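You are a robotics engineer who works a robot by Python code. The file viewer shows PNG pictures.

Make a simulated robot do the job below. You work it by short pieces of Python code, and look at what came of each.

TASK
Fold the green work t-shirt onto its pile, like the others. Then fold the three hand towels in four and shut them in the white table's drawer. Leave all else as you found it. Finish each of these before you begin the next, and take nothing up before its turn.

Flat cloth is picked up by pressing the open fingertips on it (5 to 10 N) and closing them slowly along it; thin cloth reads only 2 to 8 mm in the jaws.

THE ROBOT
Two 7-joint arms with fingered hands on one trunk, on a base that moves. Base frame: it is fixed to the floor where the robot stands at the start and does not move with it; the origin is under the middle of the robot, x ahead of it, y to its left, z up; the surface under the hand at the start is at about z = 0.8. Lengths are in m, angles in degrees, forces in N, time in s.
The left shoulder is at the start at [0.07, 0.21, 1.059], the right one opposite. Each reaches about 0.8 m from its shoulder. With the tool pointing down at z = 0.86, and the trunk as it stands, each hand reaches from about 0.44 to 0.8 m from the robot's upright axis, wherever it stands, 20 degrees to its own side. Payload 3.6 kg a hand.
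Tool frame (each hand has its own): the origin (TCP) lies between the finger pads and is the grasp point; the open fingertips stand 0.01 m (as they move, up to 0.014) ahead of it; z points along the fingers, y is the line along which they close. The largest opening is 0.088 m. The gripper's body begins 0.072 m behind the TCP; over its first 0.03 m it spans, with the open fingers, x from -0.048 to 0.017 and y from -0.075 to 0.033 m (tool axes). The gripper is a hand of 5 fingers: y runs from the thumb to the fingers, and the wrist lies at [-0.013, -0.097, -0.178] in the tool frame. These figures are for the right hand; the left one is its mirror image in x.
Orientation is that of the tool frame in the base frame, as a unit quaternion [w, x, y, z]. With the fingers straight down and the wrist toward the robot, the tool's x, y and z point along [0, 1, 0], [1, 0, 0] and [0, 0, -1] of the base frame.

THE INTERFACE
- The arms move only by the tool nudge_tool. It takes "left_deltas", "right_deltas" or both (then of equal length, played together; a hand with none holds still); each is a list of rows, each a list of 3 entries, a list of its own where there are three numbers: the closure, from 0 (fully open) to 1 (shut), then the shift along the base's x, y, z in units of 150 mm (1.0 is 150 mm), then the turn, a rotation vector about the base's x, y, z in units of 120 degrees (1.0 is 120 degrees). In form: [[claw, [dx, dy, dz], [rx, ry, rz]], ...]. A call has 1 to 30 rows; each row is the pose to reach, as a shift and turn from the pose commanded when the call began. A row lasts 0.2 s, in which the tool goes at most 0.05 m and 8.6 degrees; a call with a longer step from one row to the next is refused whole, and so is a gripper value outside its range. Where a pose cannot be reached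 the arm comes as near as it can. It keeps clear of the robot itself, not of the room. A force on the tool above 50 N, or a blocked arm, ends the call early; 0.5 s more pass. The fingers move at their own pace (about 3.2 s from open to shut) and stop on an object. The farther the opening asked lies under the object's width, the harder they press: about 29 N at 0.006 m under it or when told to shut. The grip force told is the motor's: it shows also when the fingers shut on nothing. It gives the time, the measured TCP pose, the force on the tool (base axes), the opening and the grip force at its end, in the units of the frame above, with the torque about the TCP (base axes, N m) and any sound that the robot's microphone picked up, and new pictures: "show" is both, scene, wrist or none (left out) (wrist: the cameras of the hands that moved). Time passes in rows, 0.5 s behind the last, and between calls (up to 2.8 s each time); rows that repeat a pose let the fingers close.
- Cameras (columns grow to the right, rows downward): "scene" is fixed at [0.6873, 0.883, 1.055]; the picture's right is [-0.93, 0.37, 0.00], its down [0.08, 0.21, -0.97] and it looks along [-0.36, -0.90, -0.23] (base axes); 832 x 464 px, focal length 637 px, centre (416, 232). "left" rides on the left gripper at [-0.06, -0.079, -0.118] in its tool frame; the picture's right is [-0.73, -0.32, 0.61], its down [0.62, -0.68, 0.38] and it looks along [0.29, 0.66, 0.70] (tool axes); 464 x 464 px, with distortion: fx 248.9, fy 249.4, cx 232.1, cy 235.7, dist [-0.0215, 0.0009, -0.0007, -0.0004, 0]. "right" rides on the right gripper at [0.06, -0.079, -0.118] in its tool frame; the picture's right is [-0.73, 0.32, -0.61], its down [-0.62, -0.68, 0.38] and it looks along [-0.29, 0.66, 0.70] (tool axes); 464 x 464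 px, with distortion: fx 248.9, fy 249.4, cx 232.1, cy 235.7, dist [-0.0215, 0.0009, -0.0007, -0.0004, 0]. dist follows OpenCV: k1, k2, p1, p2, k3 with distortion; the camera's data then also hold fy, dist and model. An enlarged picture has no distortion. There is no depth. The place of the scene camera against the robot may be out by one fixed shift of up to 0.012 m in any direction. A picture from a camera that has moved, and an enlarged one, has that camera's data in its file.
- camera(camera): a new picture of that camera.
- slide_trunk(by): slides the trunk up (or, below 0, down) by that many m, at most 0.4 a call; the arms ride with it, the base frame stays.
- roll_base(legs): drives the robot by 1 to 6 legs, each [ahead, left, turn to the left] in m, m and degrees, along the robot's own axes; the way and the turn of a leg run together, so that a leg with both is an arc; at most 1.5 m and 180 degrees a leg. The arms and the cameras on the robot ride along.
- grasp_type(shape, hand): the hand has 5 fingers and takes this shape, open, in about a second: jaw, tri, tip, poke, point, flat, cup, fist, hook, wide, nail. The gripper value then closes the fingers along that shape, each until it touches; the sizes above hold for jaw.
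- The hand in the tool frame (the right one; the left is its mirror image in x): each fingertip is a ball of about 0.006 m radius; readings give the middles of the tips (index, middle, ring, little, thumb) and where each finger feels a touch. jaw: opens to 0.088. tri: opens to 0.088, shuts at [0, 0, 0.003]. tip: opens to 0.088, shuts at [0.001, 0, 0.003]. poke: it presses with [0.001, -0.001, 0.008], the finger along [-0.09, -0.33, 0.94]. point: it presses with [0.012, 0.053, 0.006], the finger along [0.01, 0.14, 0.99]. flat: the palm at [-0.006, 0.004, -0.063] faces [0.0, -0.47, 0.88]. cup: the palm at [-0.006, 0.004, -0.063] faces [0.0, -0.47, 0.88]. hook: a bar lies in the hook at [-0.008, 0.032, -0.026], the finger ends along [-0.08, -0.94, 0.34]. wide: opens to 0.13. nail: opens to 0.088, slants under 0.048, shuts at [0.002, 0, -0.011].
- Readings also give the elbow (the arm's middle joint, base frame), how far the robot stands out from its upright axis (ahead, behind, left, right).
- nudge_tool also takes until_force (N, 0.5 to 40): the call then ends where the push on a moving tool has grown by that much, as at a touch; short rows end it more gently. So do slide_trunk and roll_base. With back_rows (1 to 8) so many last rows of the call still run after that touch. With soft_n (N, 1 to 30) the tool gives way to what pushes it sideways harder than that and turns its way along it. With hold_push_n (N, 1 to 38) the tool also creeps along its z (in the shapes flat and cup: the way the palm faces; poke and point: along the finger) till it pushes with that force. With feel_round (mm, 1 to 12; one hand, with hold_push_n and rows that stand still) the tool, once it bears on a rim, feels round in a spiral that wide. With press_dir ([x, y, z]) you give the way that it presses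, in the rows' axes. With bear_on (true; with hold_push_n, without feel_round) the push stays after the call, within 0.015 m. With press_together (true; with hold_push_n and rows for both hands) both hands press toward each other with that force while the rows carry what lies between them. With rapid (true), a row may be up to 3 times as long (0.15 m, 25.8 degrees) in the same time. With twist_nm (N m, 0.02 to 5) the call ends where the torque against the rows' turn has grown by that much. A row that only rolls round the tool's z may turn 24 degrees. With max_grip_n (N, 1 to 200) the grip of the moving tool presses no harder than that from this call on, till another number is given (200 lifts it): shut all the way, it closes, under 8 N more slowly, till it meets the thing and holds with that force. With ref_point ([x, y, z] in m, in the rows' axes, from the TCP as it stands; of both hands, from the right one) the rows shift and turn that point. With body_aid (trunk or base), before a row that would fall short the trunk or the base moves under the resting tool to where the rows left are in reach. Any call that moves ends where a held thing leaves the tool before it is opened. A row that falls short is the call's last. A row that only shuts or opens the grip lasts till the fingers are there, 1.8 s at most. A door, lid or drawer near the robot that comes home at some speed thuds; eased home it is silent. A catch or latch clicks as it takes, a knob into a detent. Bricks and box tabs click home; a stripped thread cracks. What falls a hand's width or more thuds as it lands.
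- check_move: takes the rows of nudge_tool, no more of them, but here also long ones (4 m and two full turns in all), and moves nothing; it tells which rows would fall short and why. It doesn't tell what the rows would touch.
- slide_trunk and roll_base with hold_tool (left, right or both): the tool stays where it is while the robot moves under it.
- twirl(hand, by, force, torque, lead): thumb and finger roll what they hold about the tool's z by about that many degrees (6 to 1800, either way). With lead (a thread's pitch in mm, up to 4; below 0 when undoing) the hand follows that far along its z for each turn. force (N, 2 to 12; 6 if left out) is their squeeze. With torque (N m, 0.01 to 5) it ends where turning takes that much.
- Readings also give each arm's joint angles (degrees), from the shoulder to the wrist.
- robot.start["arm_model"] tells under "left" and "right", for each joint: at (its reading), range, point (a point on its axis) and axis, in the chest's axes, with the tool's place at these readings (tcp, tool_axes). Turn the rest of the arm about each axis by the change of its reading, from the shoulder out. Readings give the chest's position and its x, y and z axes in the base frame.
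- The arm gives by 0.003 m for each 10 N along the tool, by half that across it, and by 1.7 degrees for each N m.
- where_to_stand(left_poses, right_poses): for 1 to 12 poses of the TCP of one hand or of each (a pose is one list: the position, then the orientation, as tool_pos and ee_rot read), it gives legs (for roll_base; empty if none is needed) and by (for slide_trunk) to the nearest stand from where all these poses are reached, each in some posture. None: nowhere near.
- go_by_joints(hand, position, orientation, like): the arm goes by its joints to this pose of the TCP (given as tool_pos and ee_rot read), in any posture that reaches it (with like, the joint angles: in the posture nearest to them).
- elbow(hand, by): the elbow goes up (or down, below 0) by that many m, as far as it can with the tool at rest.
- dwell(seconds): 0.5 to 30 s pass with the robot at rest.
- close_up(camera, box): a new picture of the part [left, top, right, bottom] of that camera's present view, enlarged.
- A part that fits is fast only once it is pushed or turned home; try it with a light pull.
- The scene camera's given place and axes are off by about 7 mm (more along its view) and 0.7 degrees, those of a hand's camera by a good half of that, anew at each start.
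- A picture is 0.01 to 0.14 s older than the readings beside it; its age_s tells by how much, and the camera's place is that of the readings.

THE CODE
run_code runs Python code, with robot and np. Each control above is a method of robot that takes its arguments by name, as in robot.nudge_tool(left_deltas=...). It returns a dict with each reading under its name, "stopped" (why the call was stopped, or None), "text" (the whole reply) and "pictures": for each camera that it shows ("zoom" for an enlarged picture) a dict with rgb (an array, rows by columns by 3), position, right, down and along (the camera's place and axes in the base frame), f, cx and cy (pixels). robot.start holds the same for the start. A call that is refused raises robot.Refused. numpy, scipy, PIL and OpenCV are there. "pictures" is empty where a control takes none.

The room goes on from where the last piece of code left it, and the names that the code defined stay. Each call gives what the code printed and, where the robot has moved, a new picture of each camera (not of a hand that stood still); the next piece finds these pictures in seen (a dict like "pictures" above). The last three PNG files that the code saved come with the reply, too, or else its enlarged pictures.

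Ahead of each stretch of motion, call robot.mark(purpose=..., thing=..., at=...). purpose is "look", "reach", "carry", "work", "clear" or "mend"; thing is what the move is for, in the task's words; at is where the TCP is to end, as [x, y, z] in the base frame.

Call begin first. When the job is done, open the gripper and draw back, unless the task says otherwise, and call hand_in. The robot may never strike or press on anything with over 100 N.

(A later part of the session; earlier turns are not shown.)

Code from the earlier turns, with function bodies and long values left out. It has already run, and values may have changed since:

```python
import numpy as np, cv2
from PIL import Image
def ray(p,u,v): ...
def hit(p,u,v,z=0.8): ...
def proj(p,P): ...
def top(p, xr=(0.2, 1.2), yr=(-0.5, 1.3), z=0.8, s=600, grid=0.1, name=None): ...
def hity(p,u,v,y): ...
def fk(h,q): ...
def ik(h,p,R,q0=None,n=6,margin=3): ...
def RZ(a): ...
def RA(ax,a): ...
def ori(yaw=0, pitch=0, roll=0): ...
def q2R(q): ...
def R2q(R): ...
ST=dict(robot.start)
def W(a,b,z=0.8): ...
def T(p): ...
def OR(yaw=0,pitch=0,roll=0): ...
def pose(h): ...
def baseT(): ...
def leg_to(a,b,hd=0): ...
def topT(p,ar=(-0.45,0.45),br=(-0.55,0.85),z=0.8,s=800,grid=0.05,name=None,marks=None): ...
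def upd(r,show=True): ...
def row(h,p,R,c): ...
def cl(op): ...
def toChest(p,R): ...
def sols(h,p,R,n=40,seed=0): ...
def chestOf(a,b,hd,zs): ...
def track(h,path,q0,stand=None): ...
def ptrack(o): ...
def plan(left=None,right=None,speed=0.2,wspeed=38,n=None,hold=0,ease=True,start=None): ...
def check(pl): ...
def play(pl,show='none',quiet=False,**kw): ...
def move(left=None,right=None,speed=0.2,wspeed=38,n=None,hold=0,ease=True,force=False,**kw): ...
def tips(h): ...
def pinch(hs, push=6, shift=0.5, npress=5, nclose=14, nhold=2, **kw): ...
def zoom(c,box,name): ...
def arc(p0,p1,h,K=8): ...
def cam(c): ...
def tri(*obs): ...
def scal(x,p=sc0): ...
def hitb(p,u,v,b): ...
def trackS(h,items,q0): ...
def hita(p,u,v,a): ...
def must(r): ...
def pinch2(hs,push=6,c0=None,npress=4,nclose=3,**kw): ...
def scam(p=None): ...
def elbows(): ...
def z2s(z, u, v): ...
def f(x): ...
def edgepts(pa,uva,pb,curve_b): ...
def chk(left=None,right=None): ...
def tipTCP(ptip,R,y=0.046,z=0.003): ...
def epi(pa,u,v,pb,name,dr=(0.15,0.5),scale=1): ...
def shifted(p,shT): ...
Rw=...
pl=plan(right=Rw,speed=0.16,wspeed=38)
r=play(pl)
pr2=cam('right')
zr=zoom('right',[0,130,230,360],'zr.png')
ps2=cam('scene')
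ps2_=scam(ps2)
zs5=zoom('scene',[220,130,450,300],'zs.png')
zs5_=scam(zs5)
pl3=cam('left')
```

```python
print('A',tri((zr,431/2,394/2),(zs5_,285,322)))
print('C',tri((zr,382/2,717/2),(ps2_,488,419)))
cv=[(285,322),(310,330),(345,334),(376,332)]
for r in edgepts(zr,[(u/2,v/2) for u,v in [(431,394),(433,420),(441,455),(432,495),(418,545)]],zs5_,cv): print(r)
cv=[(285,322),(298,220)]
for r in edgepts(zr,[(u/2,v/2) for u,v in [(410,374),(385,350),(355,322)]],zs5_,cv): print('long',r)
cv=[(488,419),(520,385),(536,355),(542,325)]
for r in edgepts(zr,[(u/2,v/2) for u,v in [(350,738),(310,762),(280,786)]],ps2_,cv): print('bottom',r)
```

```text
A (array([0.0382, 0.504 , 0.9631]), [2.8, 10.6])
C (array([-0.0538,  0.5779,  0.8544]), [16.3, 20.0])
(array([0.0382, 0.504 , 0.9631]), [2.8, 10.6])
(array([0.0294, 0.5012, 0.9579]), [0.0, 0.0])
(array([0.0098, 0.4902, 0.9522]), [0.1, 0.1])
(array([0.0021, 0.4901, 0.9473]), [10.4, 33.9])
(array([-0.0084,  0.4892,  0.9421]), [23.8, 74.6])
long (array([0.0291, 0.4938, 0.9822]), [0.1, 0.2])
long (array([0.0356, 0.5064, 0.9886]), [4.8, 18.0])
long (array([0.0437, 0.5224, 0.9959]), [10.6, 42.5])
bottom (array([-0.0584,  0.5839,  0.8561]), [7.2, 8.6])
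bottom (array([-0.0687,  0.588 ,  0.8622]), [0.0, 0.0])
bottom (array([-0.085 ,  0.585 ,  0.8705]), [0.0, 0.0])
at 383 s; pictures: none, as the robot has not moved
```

```python
zr=zoom('right',[0,130,230,360],'zr.png'); zs5=zoom('scene',[220,130,450,300],'zs.png'); zs5_=scam(zs5); ps2_=scam()
offA=np.array([0.055,-0.068]); 
def rot2(v,deg): c,s=np.cos(np.radians(deg)),np.sin(np.radians(deg)); return np.array([c*v[0]-s*v[1],s*v[0]+c*v[1]])
res=[]
for dy in (-70,-90,-110,-130):
  for L in [(-0.1,0.55),(-0.1,0.65),(-0.18,0.55),(-0.18,0.65),(-0.18,0.45),(-0.1,0.45)]:
    lp=[(W(*(np.array([-0.02,0.57])*(1-s)+np.array(L)*s),1.35),OR(-10+dy*s,45,10)) for s in np.linspace(0.2,1,5)]
    ol=track('left',lp,ST['left_joint angles'])[-1]
    A=np.array(L)+rot2(offA,dy); hd=25+dy+180-10
    rp=[(W(*(np.array([-0.18,0.23])*(1-s)+A*s),1.03-0.05*s),OR(-15*(1-s)+(hd-90)*s,0,60+15*s)) for s in np.linspace(0.2,1,5)]
    o=track('right',rp,ST['right_joint angles'])[-1]
    print(dy,L,'L',ol[0].round().astype(int),round(ol[1]),round(ol[2],3),round(ol[3]),'| R hd',hd,o[0].round().astype(int),round(o[1]),round(o[2],3),round(o[3]))
```

```text
-70 (-0.1, 0.55) L [ 105   58 -106  115    1   17   86] 29 0.0 0 | R hd 125 [ 27  22 -44  58 123 -63 -27] 18 0.0 0
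-70 (-0.1, 0.65) L [ 94  72 -92 110 -13  35  95] 34 0.0 0 | R hd 125 [ 27  10 -43  55 113 -57 -24] 24 0.0 0
-70 (-0.18, 0.55) L [ 60  64 -54 133 105 -24 -25] 11 0.0 0 | R hd 125 [ 11  28 -38  79 117 -58 -22] 23 0.0 0
-70 (-0.18, 0.65) L [ 20  61  -4 128 121 -49 -44] 16 0.0 0 | R hd 125 [ 12  16 -41  77 106 -51 -16] 30 0.0 0
-70 (-0.18, 0.45) L [ 95  48 -92 131  33 -12  54] 13 0.0 0 | R hd 125 [ 12  40 -39  75 130 -65 -31] 16 0.0 0
-70 (-0.1, 0.45) L [ 103   42 -104  113   25    3   65] 31 0.0 0 | R hd 125 [ 30  32 -50  51 137 -72 -35] 9 0.0 0
-90 (-0.1, 0.55) L [ 93  51 -92  97  -8  46  90] 35 0.0 0 | R hd 105 [  3  17 -23  82 101 -46 -13] 35 0.0 0
-90 (-0.1, 0.65) L [ 57  52 -39  92 142 -70 -69] 11 0.0 0 | R hd 105 [  9  11 -36  78  98 -34 -10] 34 0.0 0
-90 (-0.18, 0.55) L [ 95  62 -93 118 -10  36  93] 26 0.0 0 | R hd 105 [-11  20 -22  96  99 -43 -14] 38 0.0 0
-90 (-0.18, 0.65) L [ 38  58 -20 112 139 -66 -61] 15 0.0 0 | R hd 105 [ -3  16 -39  92  93 -28  -8] 39 0.0 0
-90 (-0.18, 0.45) L [ 58  35 -49 116 111 -43 -39] 28 0.0 0 | R hd 105 [-14  28 -12  93 112 -53 -21] 28 0.0 0
-90 (-0.1, 0.45) L [ 96  37 -97  96  -4  34  88] 47 0.0 0 | R hd 105 [  2  27 -17  79 113 -55 -20] 26 0.0 0
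-110 (-0.1, 0.55) L [ 94  39 -95  77  -3  74  84] 7 0.0 0 | R hd 85 [ -7  17 -30  95  95 -16  -6] 40 0.0 0
-110 (-0.1, 0.65) L [ 100   51 -103   78    0   80   79] 1 0.002 5 | R hd 85 [ 19  21 -73  87 107  18   3] 44 0.0 0
-110 (-0.18, 0.55) L [ 92  51 -90 101  -7  62  88] 19 0.0 0 | R hd 85 [-21  19 -29 104  99 -14 -16] 40 0.0 0
-110 (-0.18, 0.65) L [ 97  62 -97  97  -4  77  83] 4 0.0 0 | R hd 85 [  6  23 -70  97 105  21  -7] 46 0.0 0
-110 (-0.18, 0.45) L [ 62  27 -50  99 132 -64 -61] 17 0.0 0 | R hd 85 [-29  16  -6 105 102 -36 -19] 37 0.0 0
-110 (-0.1, 0.45) L [ 93  27 -92  74  -5  64  86] 17 0.0 0 | R hd 85 [-14  16  -9  95  99 -36 -12] 39 0.0 0
-130 (-0.1, 0.55) L [  99   35 -102   73    0   80   78] 1 0.007 14 | R hd 65 [  2  23 -59  97 107  31  -6] 46 0.0 0
-130 (-0.1, 0.65) L [ 105   50 -109   80    0   80   74] 1 0.011 23 | R hd 65 [  8   8 -67  84 107  37  -9] 31 0.0 0
-130 (-0.18, 0.55) L [  99   40 -101   88    0   80   79] 1 0.002 4 | R hd 65 [-11  24 -59 104  95  33  -4] 40 0.0 0
-130 (-0.18, 0.65) L [ 80  59 -73  97 163 -80 -89] 1 0.009 16 | R hd 65 [ -4   9 -68  91  98  40 -10] 32 0.0 0
-130 (-0.18, 0.45) L [ 95  24 -95  80  -2  76  82] 5 0.0 0 | R hd 65 [-38   5 -11 109 110 -15 -36] 28 0.0 0
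-130 (-0.1, 0.45) L [ 96  18 -98  61   0  80  80] 1 0.004 8 | R hd 65 [ -9  32 -43 102  95  18   7] 42 0.0 0
at 388 s; pictures: zr.png, zs.png
```

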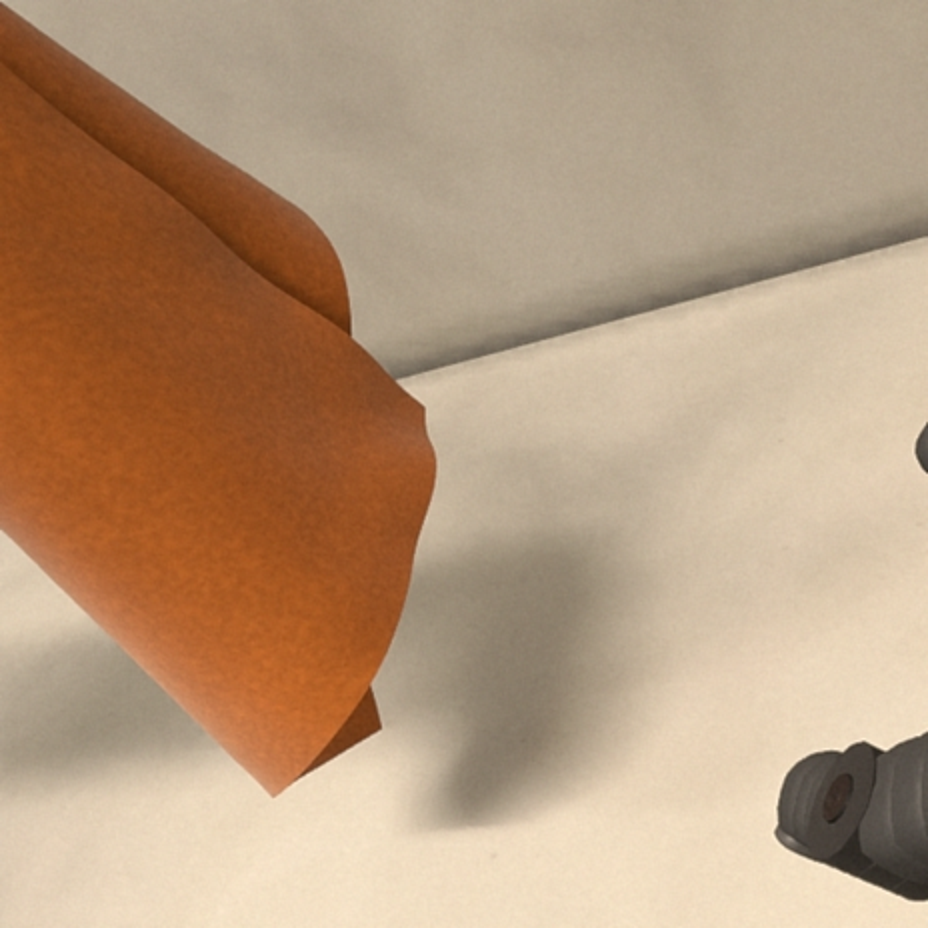

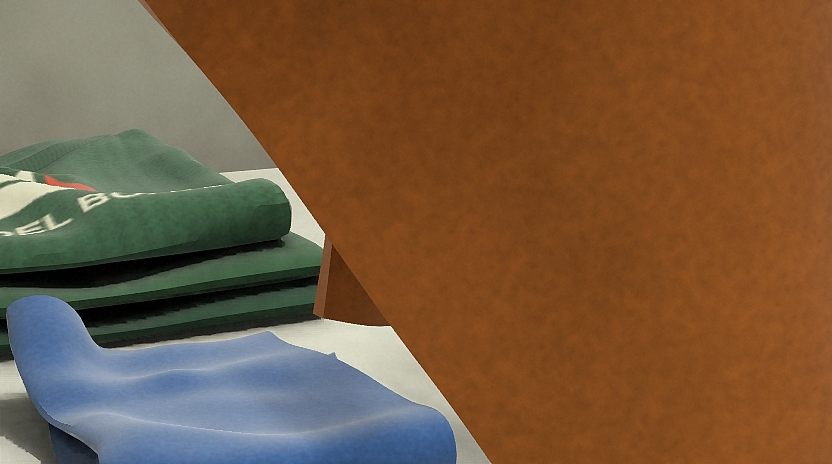

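```python
print('A',tri((zr,425/2,407/2),(zs5_,316,315)))
cv=[(316,315),(340,322),(365,325),(392,326)]
for r in edgepts(zr,[(u/2,v/2) for u,v in [(425,407),(428,435),(436,465),(432,495)]],zs5_,cv): print(r)
zr_old=zr; L0=np.array([-0.0201,0.5696])
dy=-80; L1=np.array([-0.10,0.55])
Lw=[(W(*(L0*0.5+L1*0.5),1.35),OR(-10+dy*0.5,45,10),None),(W(*L1,1.35),OR(-10+dy,45,10),None)]
Rw=[(W(-0.15,0.29,1.0),OR(3,0,70),0.4),(W(-0.12,0.385,0.985),OR(22,0,80),0.38)]
pl=plan(left=Lw,right=Rw,speed=0.1,wspeed=25)
for h in ('left','right'): print(h); ptrack(track(h,[(x[0],x[1]) for x in pl[h][1::3]+pl[h][-1:]],ST[h+'_joint angles']))
print(len(pl['left']),check(pl))
```

```text
A (array([0.0299, 0.5024, 0.963 ]), [2.1, 7.9])
(array([0.0299, 0.5024, 0.963 ]), [2.1, 7.9])
(array([0.019 , 0.4981, 0.9575]), [0.1, 0.0])
(array([0.0045, 0.4892, 0.9523]), [1.1, 3.7])
(array([-0.0017,  0.4876,  0.9485]), [8.7, 27.8])
left
     [ 120   34 -120  125   16  -74  105] margin 7 err 0.0 0.0
     [ 102   48 -101  128   10  -58   86] margin 16 err 0.0 0.0
     [ 93  55 -91 127  15 -38  73] margin 17 err 0.0 0.0
     [ 93  59 -92 123  29 -17  57] margin 21 err 0.0 0.0
     [ 66  55 -58 117  98 -24 -22] margin 27 err 0.0 0.0
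     [ 52  44 -37 109 113 -47 -43] margin 34 err 0.0 0.0
     [ 52  41 -34 106 116 -53 -47] margin 28 err 0.0 0.0
right
     [-24  51  -3 104 117 -23  -7] margin 40 err 0.0 0.0
     [-16  38   2  96 108 -41  -7] margin 40 err 0.0 0.0
     [ -8  33   0  88 109 -50 -12] margin 31 err 0.0 0.0
     [ -1  32  -8  80 114 -55 -17] margin 26 err 0.0 0.0
     [  8  31 -17  71 120 -60 -22] margin 21 err 0.0 0.0
     [ 18  28 -27  60 126 -64 -26] margin 17 err 0.0 0.0
     [ 21  27 -31  56 128 -66 -28] margin 15 err 0.0 0.0
19 True
at 389 s; pictures: scene
```

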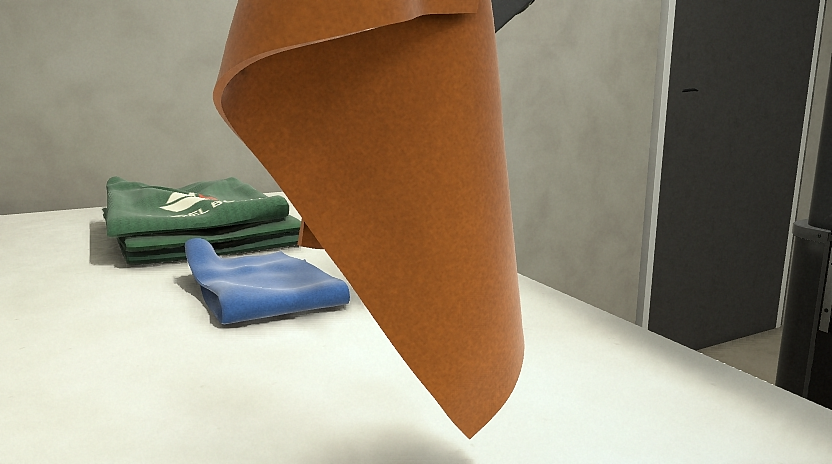

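```python
r=play(pl); must(r)
zz=[]
for k in range(4):
    z=robot.close_up(camera='right',box=[0,130,260,390])['pictures']['zoom']; zz.append(z)
Image.fromarray(np.vstack([np.hstack([zz[0]['rgb'],zz[1]['rgb']]),np.hstack([zz[2]['rgb'],zz[3]['rgb']])])).save('zz.png')
```

```text
t 394.0 stopped: None | base [-0.593  0.509 -0.3  ] chest z 1.3925
   left [-0.1003  0.5503  1.3502] F [-1.8, -0.1, -0.3] op 0.0012 g 29.0 q [100, 56, -99, 107, -5, 31, 90]
   right [-0.1197  0.3857  0.985 ] F [3.9, 1.8, 1.5] op 0.053 g 0.0 q [22, 29, -36, 56, 134, -64, -30]
   # left joints allow a turn about the tool's z of: [80.0, -230.0]
   # right joints allow a turn about the tool's z of: [110.0, -20.0]
   # stops so far: 1
at 396 s; pictures: scene, right, left, zz.png
```

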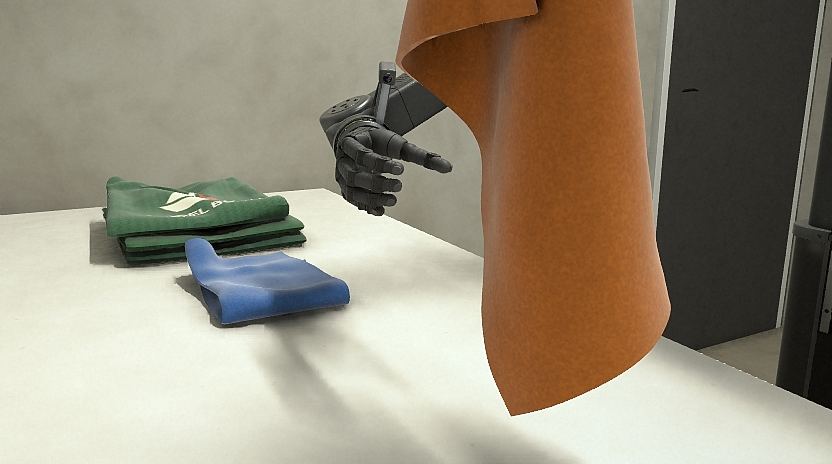

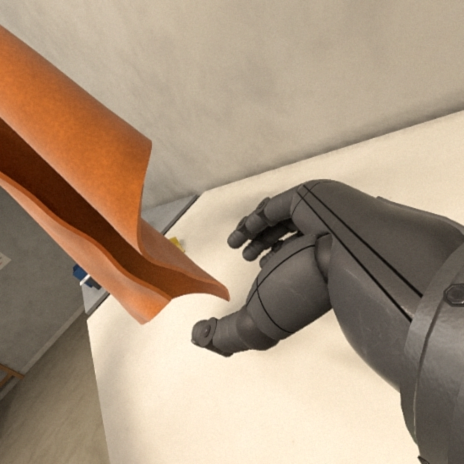

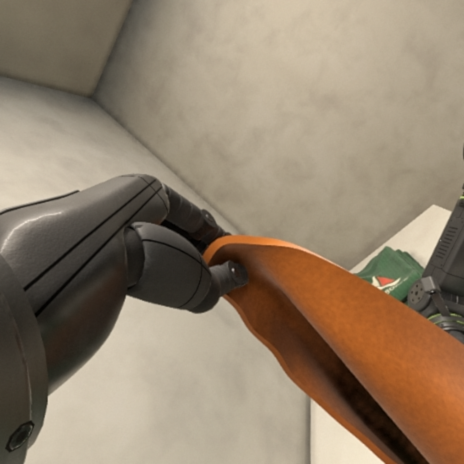

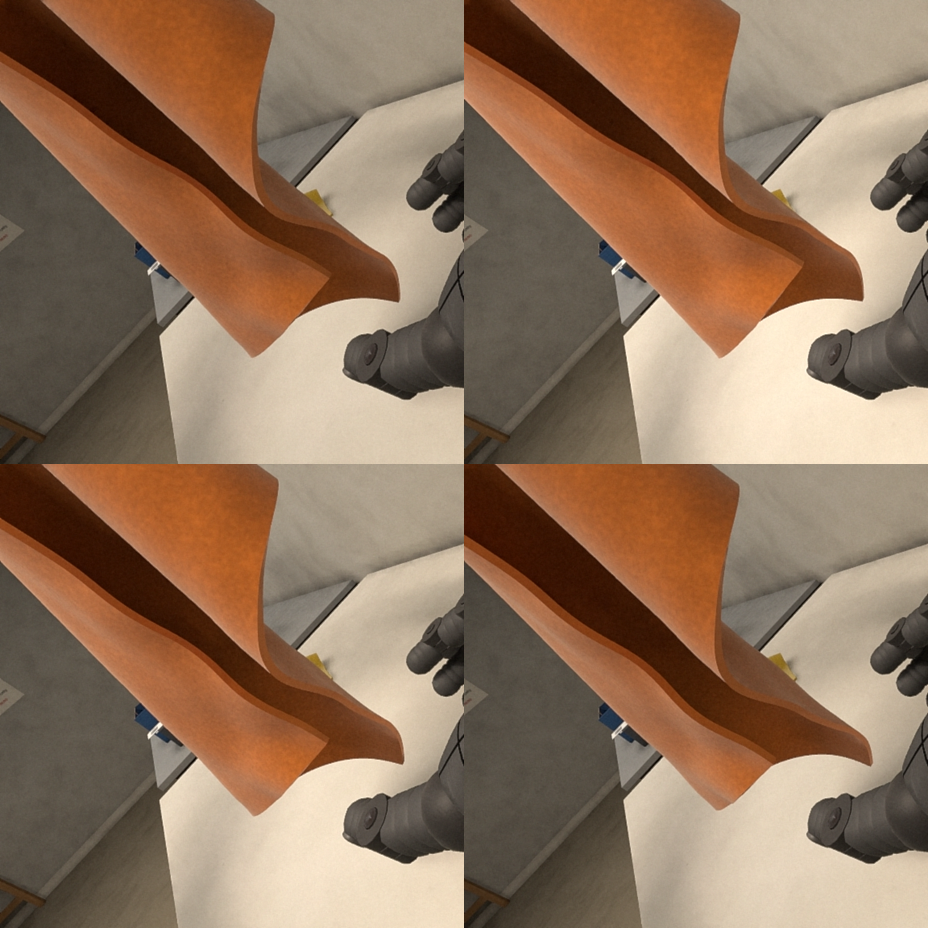

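```python
for z,uv in zip(zz,[(330,275),(338,265),(328,276),(311,299)]): print(hit(z,*uv,0.963))
print(proj(zz[0],W(-0.157,0.487,0.963)), T(zz[0]['position']))
zz2=[]
for k in range(9):
    z=robot.close_up(camera='right',box=[110,220,240,350])['pictures']['zoom']; zz2.append(z)
Image.fromarray(np.vstack([np.hstack([zz2[3*i+j]['rgb'] for j in range(3)]) for i in range(3)])).save('zz.png')
```

```text
[0.46930025 0.46137944 0.963     ]
[0.47601389 0.46193771 0.963     ]
[0.46803749 0.46239319 0.963     ]
[0.45325166 0.45943686 0.963     ]
[290.55207248 318.63984412] [-0.1528854   0.25688814  1.0647    ]
at 396 s; pictures: zz.png
```

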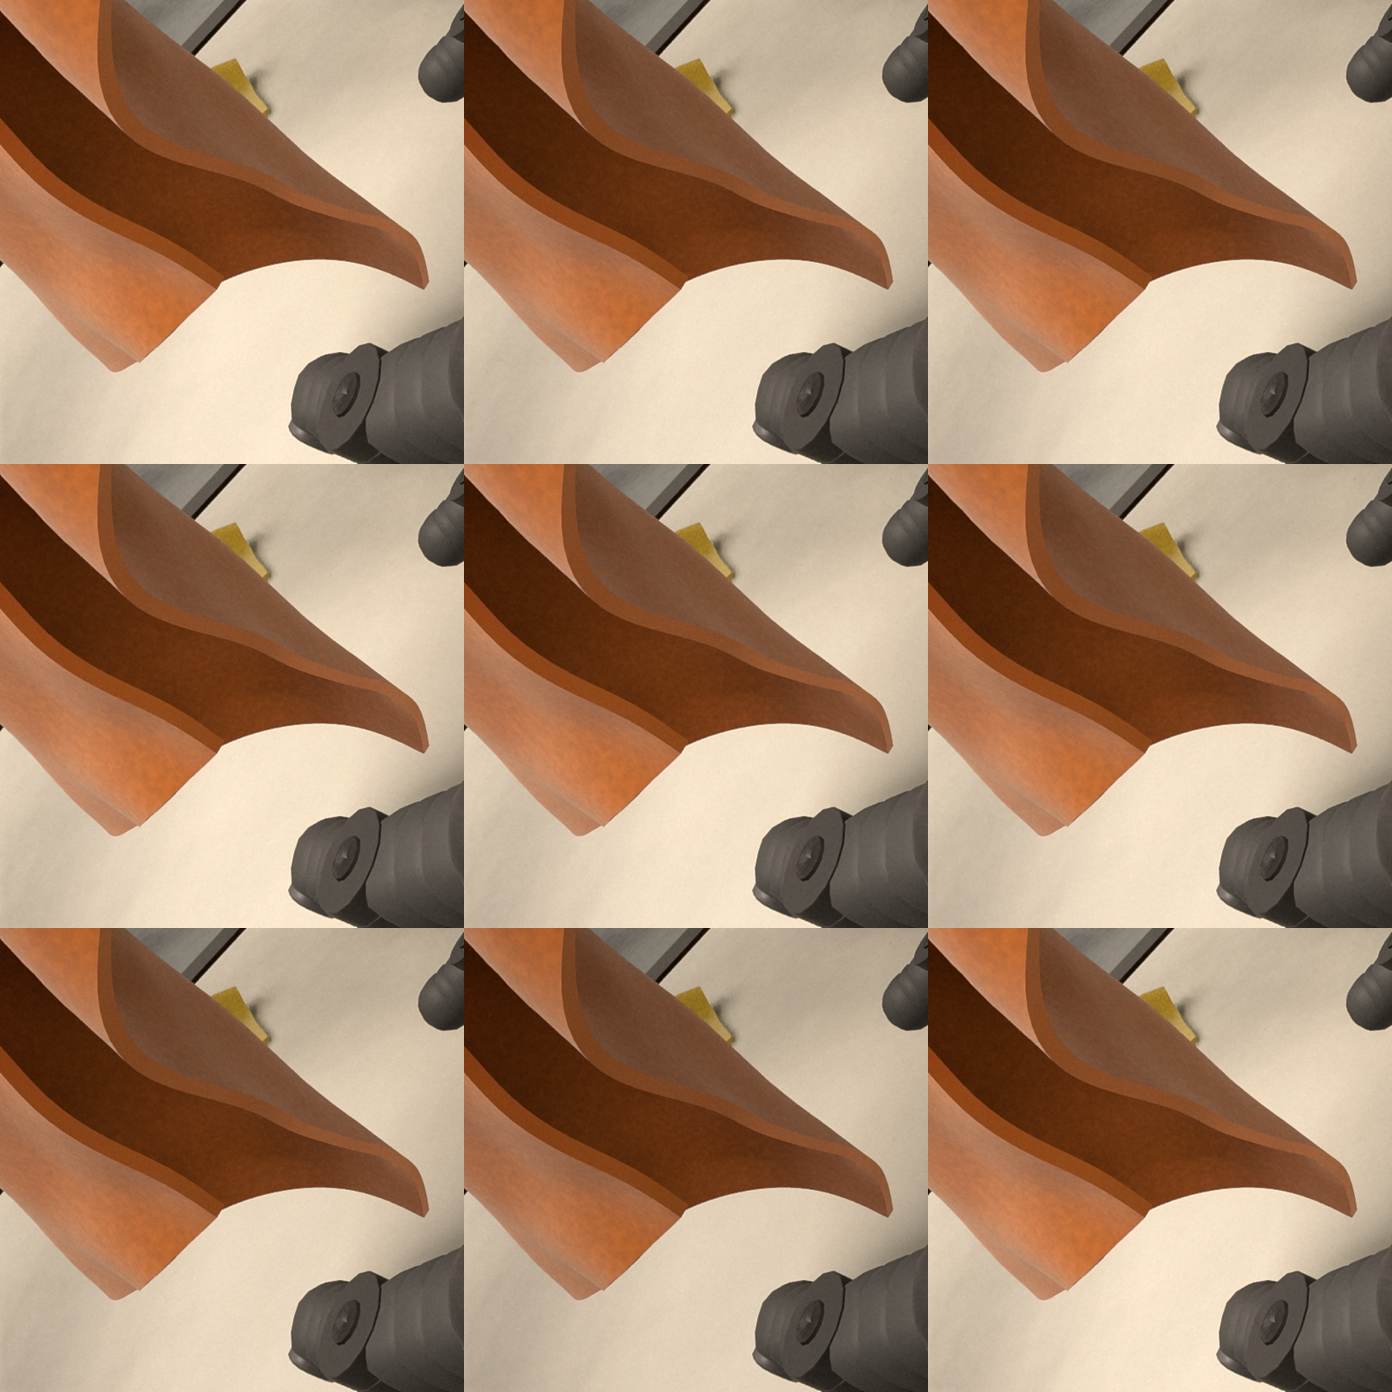

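```python
upd(robot.dwell(seconds=4),show=False)
zz2=[]
for k in range(6):
    z=robot.close_up(camera='right',box=[110,220,240,350])['pictures']['zoom']; zz2.append(z)
Image.fromarray(np.vstack([np.hstack([zz2[3*i+j]['rgb'] for j in range(3)]) for i in range(2)])).save('zz.png')
```

```text
at 400 s; pictures: scene, zz.png
```

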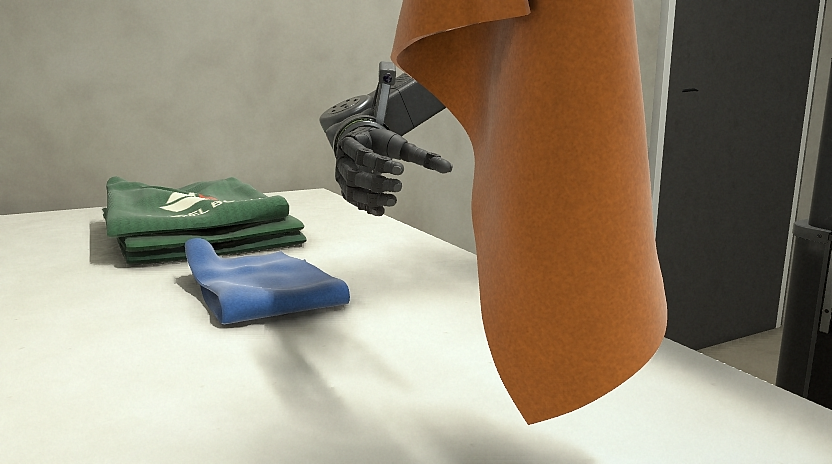

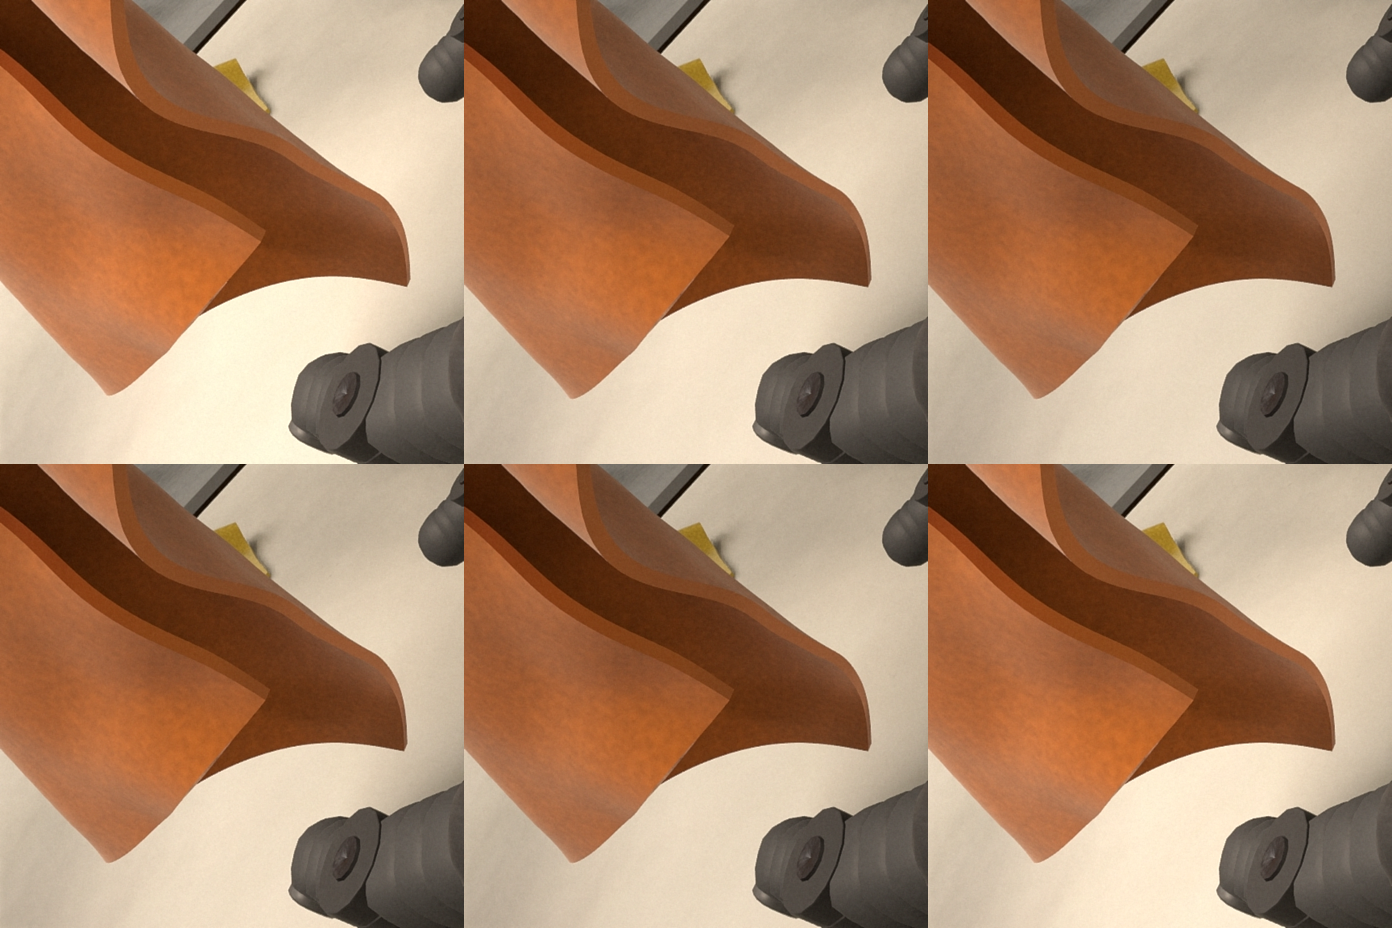

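```python
z=zz2[0]
for uv in [(268,230),(220,285)]: print([T(hit(z,*uv,zq)).round(3) for zq in (0.963,0.958)])
for z_,uv in zip(zz,[(330,275),(338,265),(328,276),(311,299)]): print(T(hit(z_,*uv,0.963)).round(3))
# bottom edge with heights from the earlier trace
for uv,zq in [((268,230),0.963),((235,272),0.957),((200,315),0.951),((165,350),0.944)]: print('edge',T(hit(z,*uv,zq)).round(3))
print('long edge dirs'); 
for uv in [(200,195),(130,160),(60,105),(0,60)]:
    d=ray(z,*uv); o=np.array(z['position']); print([T(o+t*d).round(3) for t in (0.235,0.25)])
print(tips('right'))
```

```text
[array([-0.126,  0.481,  0.963]), array([-0.124,  0.492,  0.958])]
[array([-0.144,  0.483,  0.963]), array([-0.144,  0.495,  0.958])]
[-0.127  0.482  0.963]
[-0.12   0.482  0.963]
[-0.128  0.483  0.963]
[-0.143  0.482  0.963]
edge [-0.126  0.481  0.963]
edge [-0.139  0.494  0.957]
edge [-0.153  0.508  0.951]
edge [-0.167  0.528  0.944]
long edge dirs
[array([-0.131,  0.477,  0.986]), array([-0.129,  0.491,  0.981])]
[array([-0.135,  0.483,  1.004]), array([-0.134,  0.498,  1.   ])]
[array([-0.135,  0.488,  1.025]), array([-0.134,  0.502,  1.022])]
[array([-0.136,  0.49 ,  1.042]), array([-0.135,  0.505,  1.04 ])]
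[[-0.09060244  0.4012046   0.98953504]
 [-0.09002609  0.39819978  0.97473068]
 [-0.08754831  0.39371669  0.96191614]
 [-0.08137932  0.38364251  0.95157233]
 [-0.15184698  0.37474933  0.98440036]]
at 400 s; pictures: none, as the robot has not moved
```

```python
Ga=np.array([-0.147,0.505,0.974]); hd=118; d=np.array([np.cos(np.radians(hd)),np.sin(np.radians(hd)),0]); Ra=OR(hd-90,0,82)
robot.mark(purpose='reach',thing='orange hand towel, first corner',at=W(*Ga).tolist())
r=move(right=[(W(*(Ga-0.07*d)),Ra,0.24),(W(*Ga),Ra,0.26)],speed=0.07,hold=1); must(r)
za=zoom('right',[110,150,330,370],'za.png')
```

```text
t 403.2 stopped: None | base [-0.593  0.509 -0.3  ] chest z 1.3934
   left [-0.0999  0.5512  1.3502] F [-2.0, 0.2, 0.0] op 0.0012 g 28.8 q [99, 56, -99, 107, -5, 31, 90]
   right [-0.1466  0.5054  0.9737] F [4.2, 2.6, 1.9] op 0.0644 g 0.1 q [22, 19, -42, 58, 129, -58, -29]
   # right joints allow a turn about the tool's z of: [120.0, -20.0]
   # stops so far: 1
at 404 s; pictures: scene, right, za.png
```

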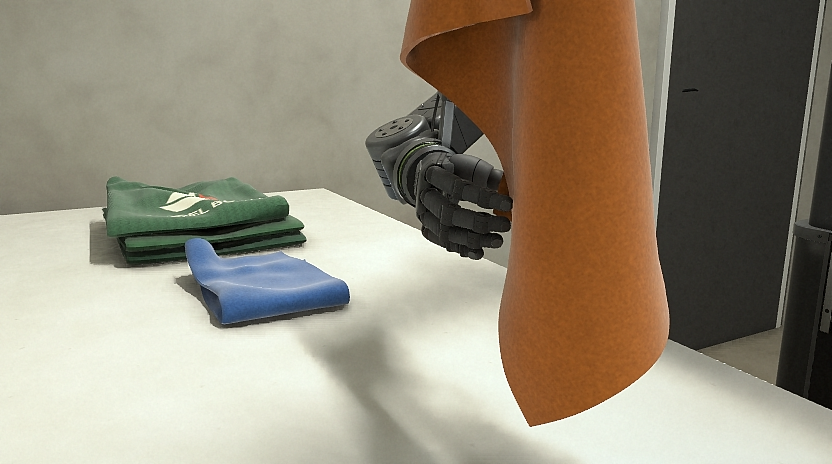

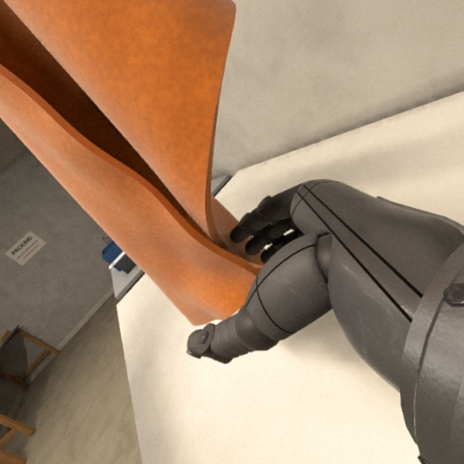

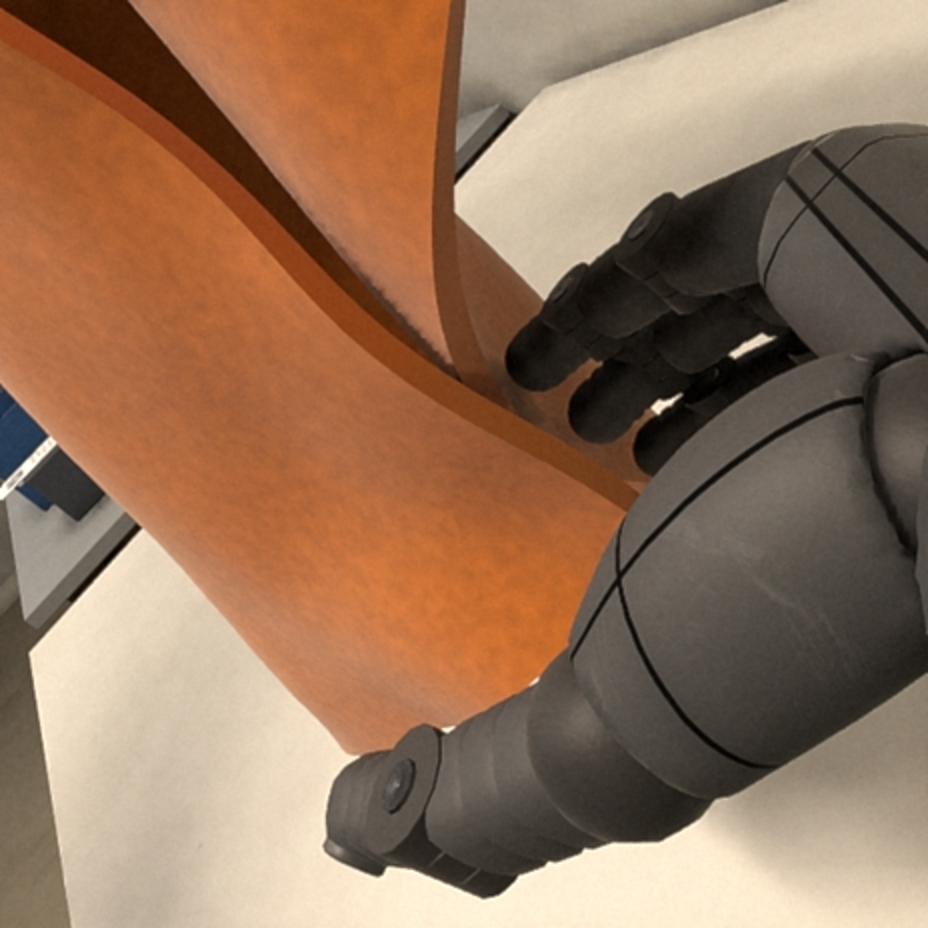

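```python
print(proj(za,pose('right')[0])*2, proj(za,W(-0.133,0.483,0.963))*2)
r=move(right=[(W(*Ga),Ra,1.0)],n=11,hold=3,ease=False); must(r)
zb=zoom('right',[110,150,330,370],'zb.png')
```

```text
[495.07825735 555.25238486] [683.27452495 560.21597185]
t 409.5 stopped: None | base [-0.593  0.509 -0.3  ] chest z 1.3934
   left [-0.1     0.5511  1.3503] F [-2.0, 0.0, -0.5] op 0.0012 g 28.8 q [99, 56, -99, 107, -5, 31, 90]
   right [-0.1472  0.5048  0.9742] F [4.0, 2.5, 1.7] op 0.0068 g 29.2 q [22, 19, -42, 58, 129, -57, -29]
   # right joints allow a turn about the tool's z of: [120.0, -20.0]
   # stops so far: 1
at 410 s; pictures: scene, right, zb.png
```

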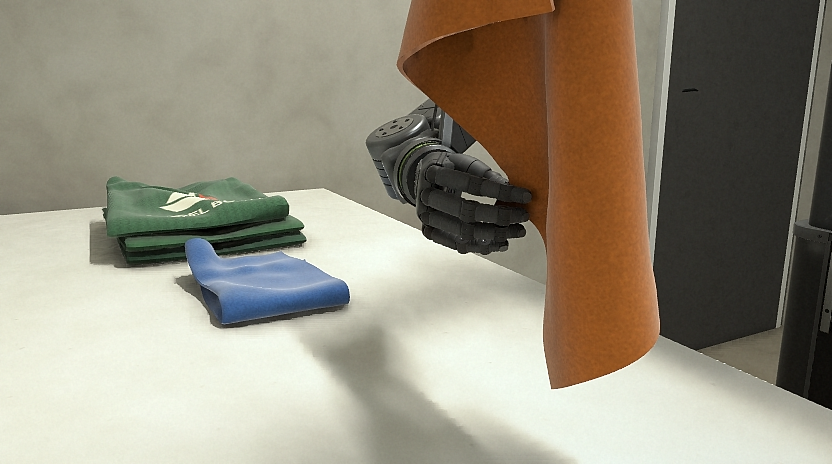

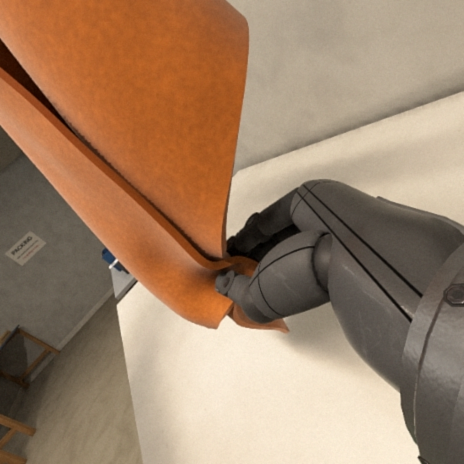

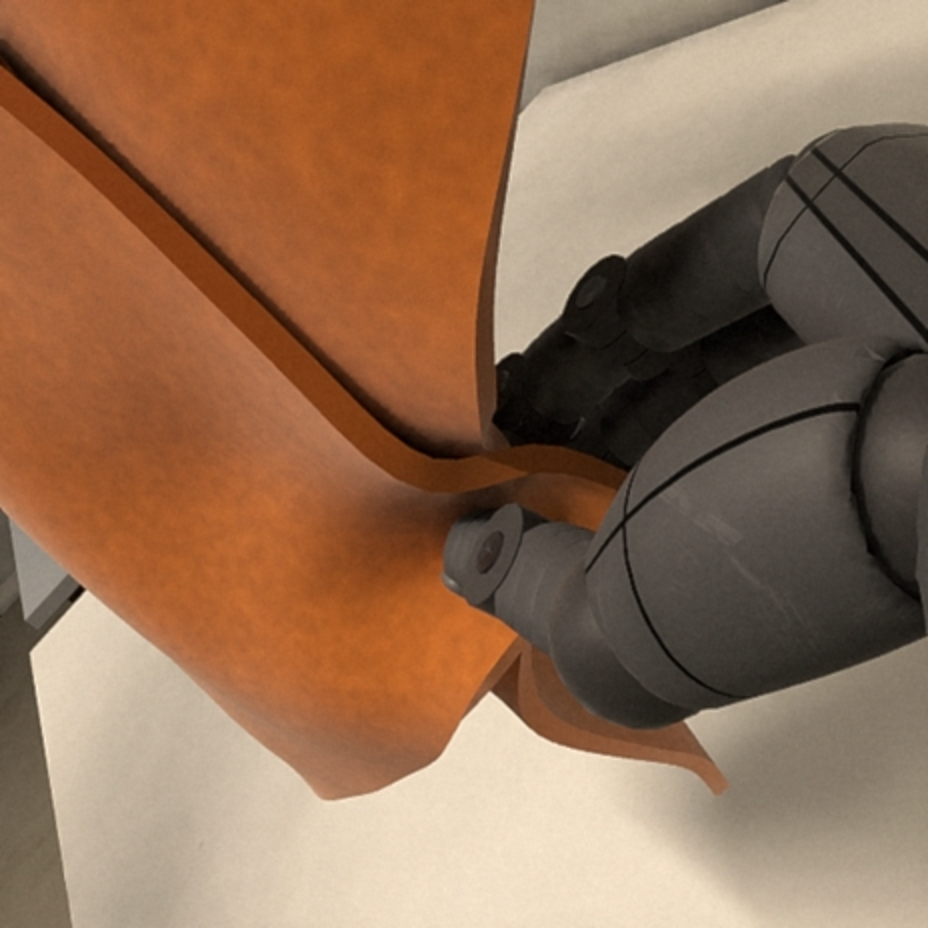

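```python
zs6=zoom('scene',[440,130,620,290],'zs.png'); zs6_=scam(zs6)
zb2=zoom('right',[190,220,290,320],'zb.png')
print(tips('right')); print([proj(zs6_,W(*t)).round() for t in tips('right')])
print({k:v for k,v in ST.items() if 'right' in k})
```

```text
[[-0.14050713  0.51447081  0.98131891]
 [-0.1396434   0.51199636  0.96643432]
 [-0.14092934  0.50438686  0.95153829]
 [-0.13489475  0.49383658  0.94051806]
 [-0.14841552  0.50290366  0.97505886]]
[array([401., 188.]), array([391., 244.]), array([376., 294.]), array([333., 328.]), array([398., 202.])]
{'right_tool_pos': [0.4468, 0.4816, 0.9742], 'right_ee_rot': [-0.579, 0.355, 0.666, 0.309], 'right_wrist_force': [4.0, 2.5, 1.7], 'right_moment': [-0.23, -0.04, 0.58], 'right_opening': 0.0068, 'right_gripper_force': 29.2, 'right_shape': 'jaw', 'right_fingertips': [[0.0078, 0.0105, 0.0044], [-0.0073, 0.0101, 0.0039], [-0.0229, 0.0054, -0.0001], [-0.0355, 0.0058, -0.0106], [0.0007, -0.0019, -0.0012]], 'right_joint angles': [22.1, 19.2, -42.4, 58.1, 129.4, -57.4, -29.1], 'right_elbow': [0.231, 0.166, 1.127], "right joints allow a turn about the tool's z of": [120.0, -20.0], 'right_mean force': [4.17, 2.48, 1.7], 'the right forearm leant on something, up to 12 N': '', 'the right forearm leant on something, up to 24 N': '', 'stopped in row 7 (right hand)': 'the arm was blocked; the commanded pose is now the measured one', 'the right forearm leant on something, up to 13 N': '', 'stopped in row 5 (right hand)': 'the held thing left the tool; the commanded pose is now the measured one'}
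at 413 s; pictures: zs.png, zb.png
```

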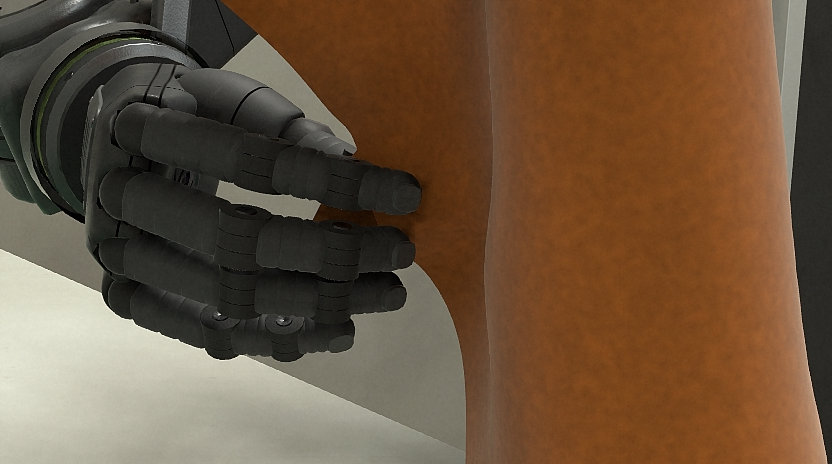

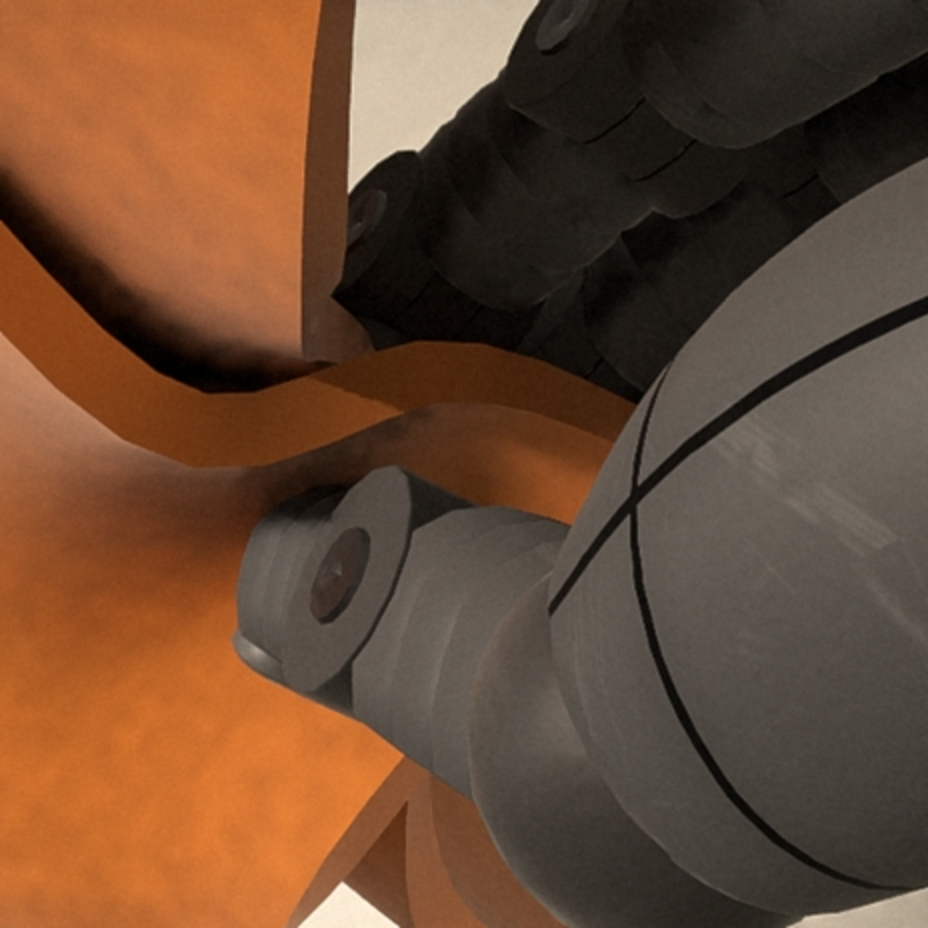

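```python
yv=np.array([np.cos(np.radians(hd-90)),np.sin(np.radians(hd-90)),0])
robot.mark(purpose='mend',thing='orange hand towel: free the second layer from the grip',at=W(*(Ga-0.045*d)).tolist())
r=move(right=[(W(*Ga),Ra,0.55),(W(*(Ga-0.045*d-0.006*yv)),Ra,0.52)],speed=0.05,hold=4); must(r)
za=zoom('right',[110,150,330,370],'za.png')
zs6=zoom('scene',[400,110,620,290],'zs.png'); zs6_=scam(zs6)
```

```text
t 417.4 stopped: None | base [-0.593  0.509 -0.3  ] chest z 1.3934
   left [-0.1001  0.551   1.3503] F [-1.9, 0.7, 0.1] op 0.0012 g 28.9 q [99, 56, -99, 107, -5, 31, 90]
   right [-0.1314  0.4627  0.9746] F [3.6, 2.0, 2.0] op 0.0415 g 0.0 q [25, 21, -40, 52, 130, -65, -31]
   # right joints allow a turn about the tool's z of: [110.0, -10.0]
   # stops so far: 1
at 419 s; pictures: scene, right, za.png, zs.png
```

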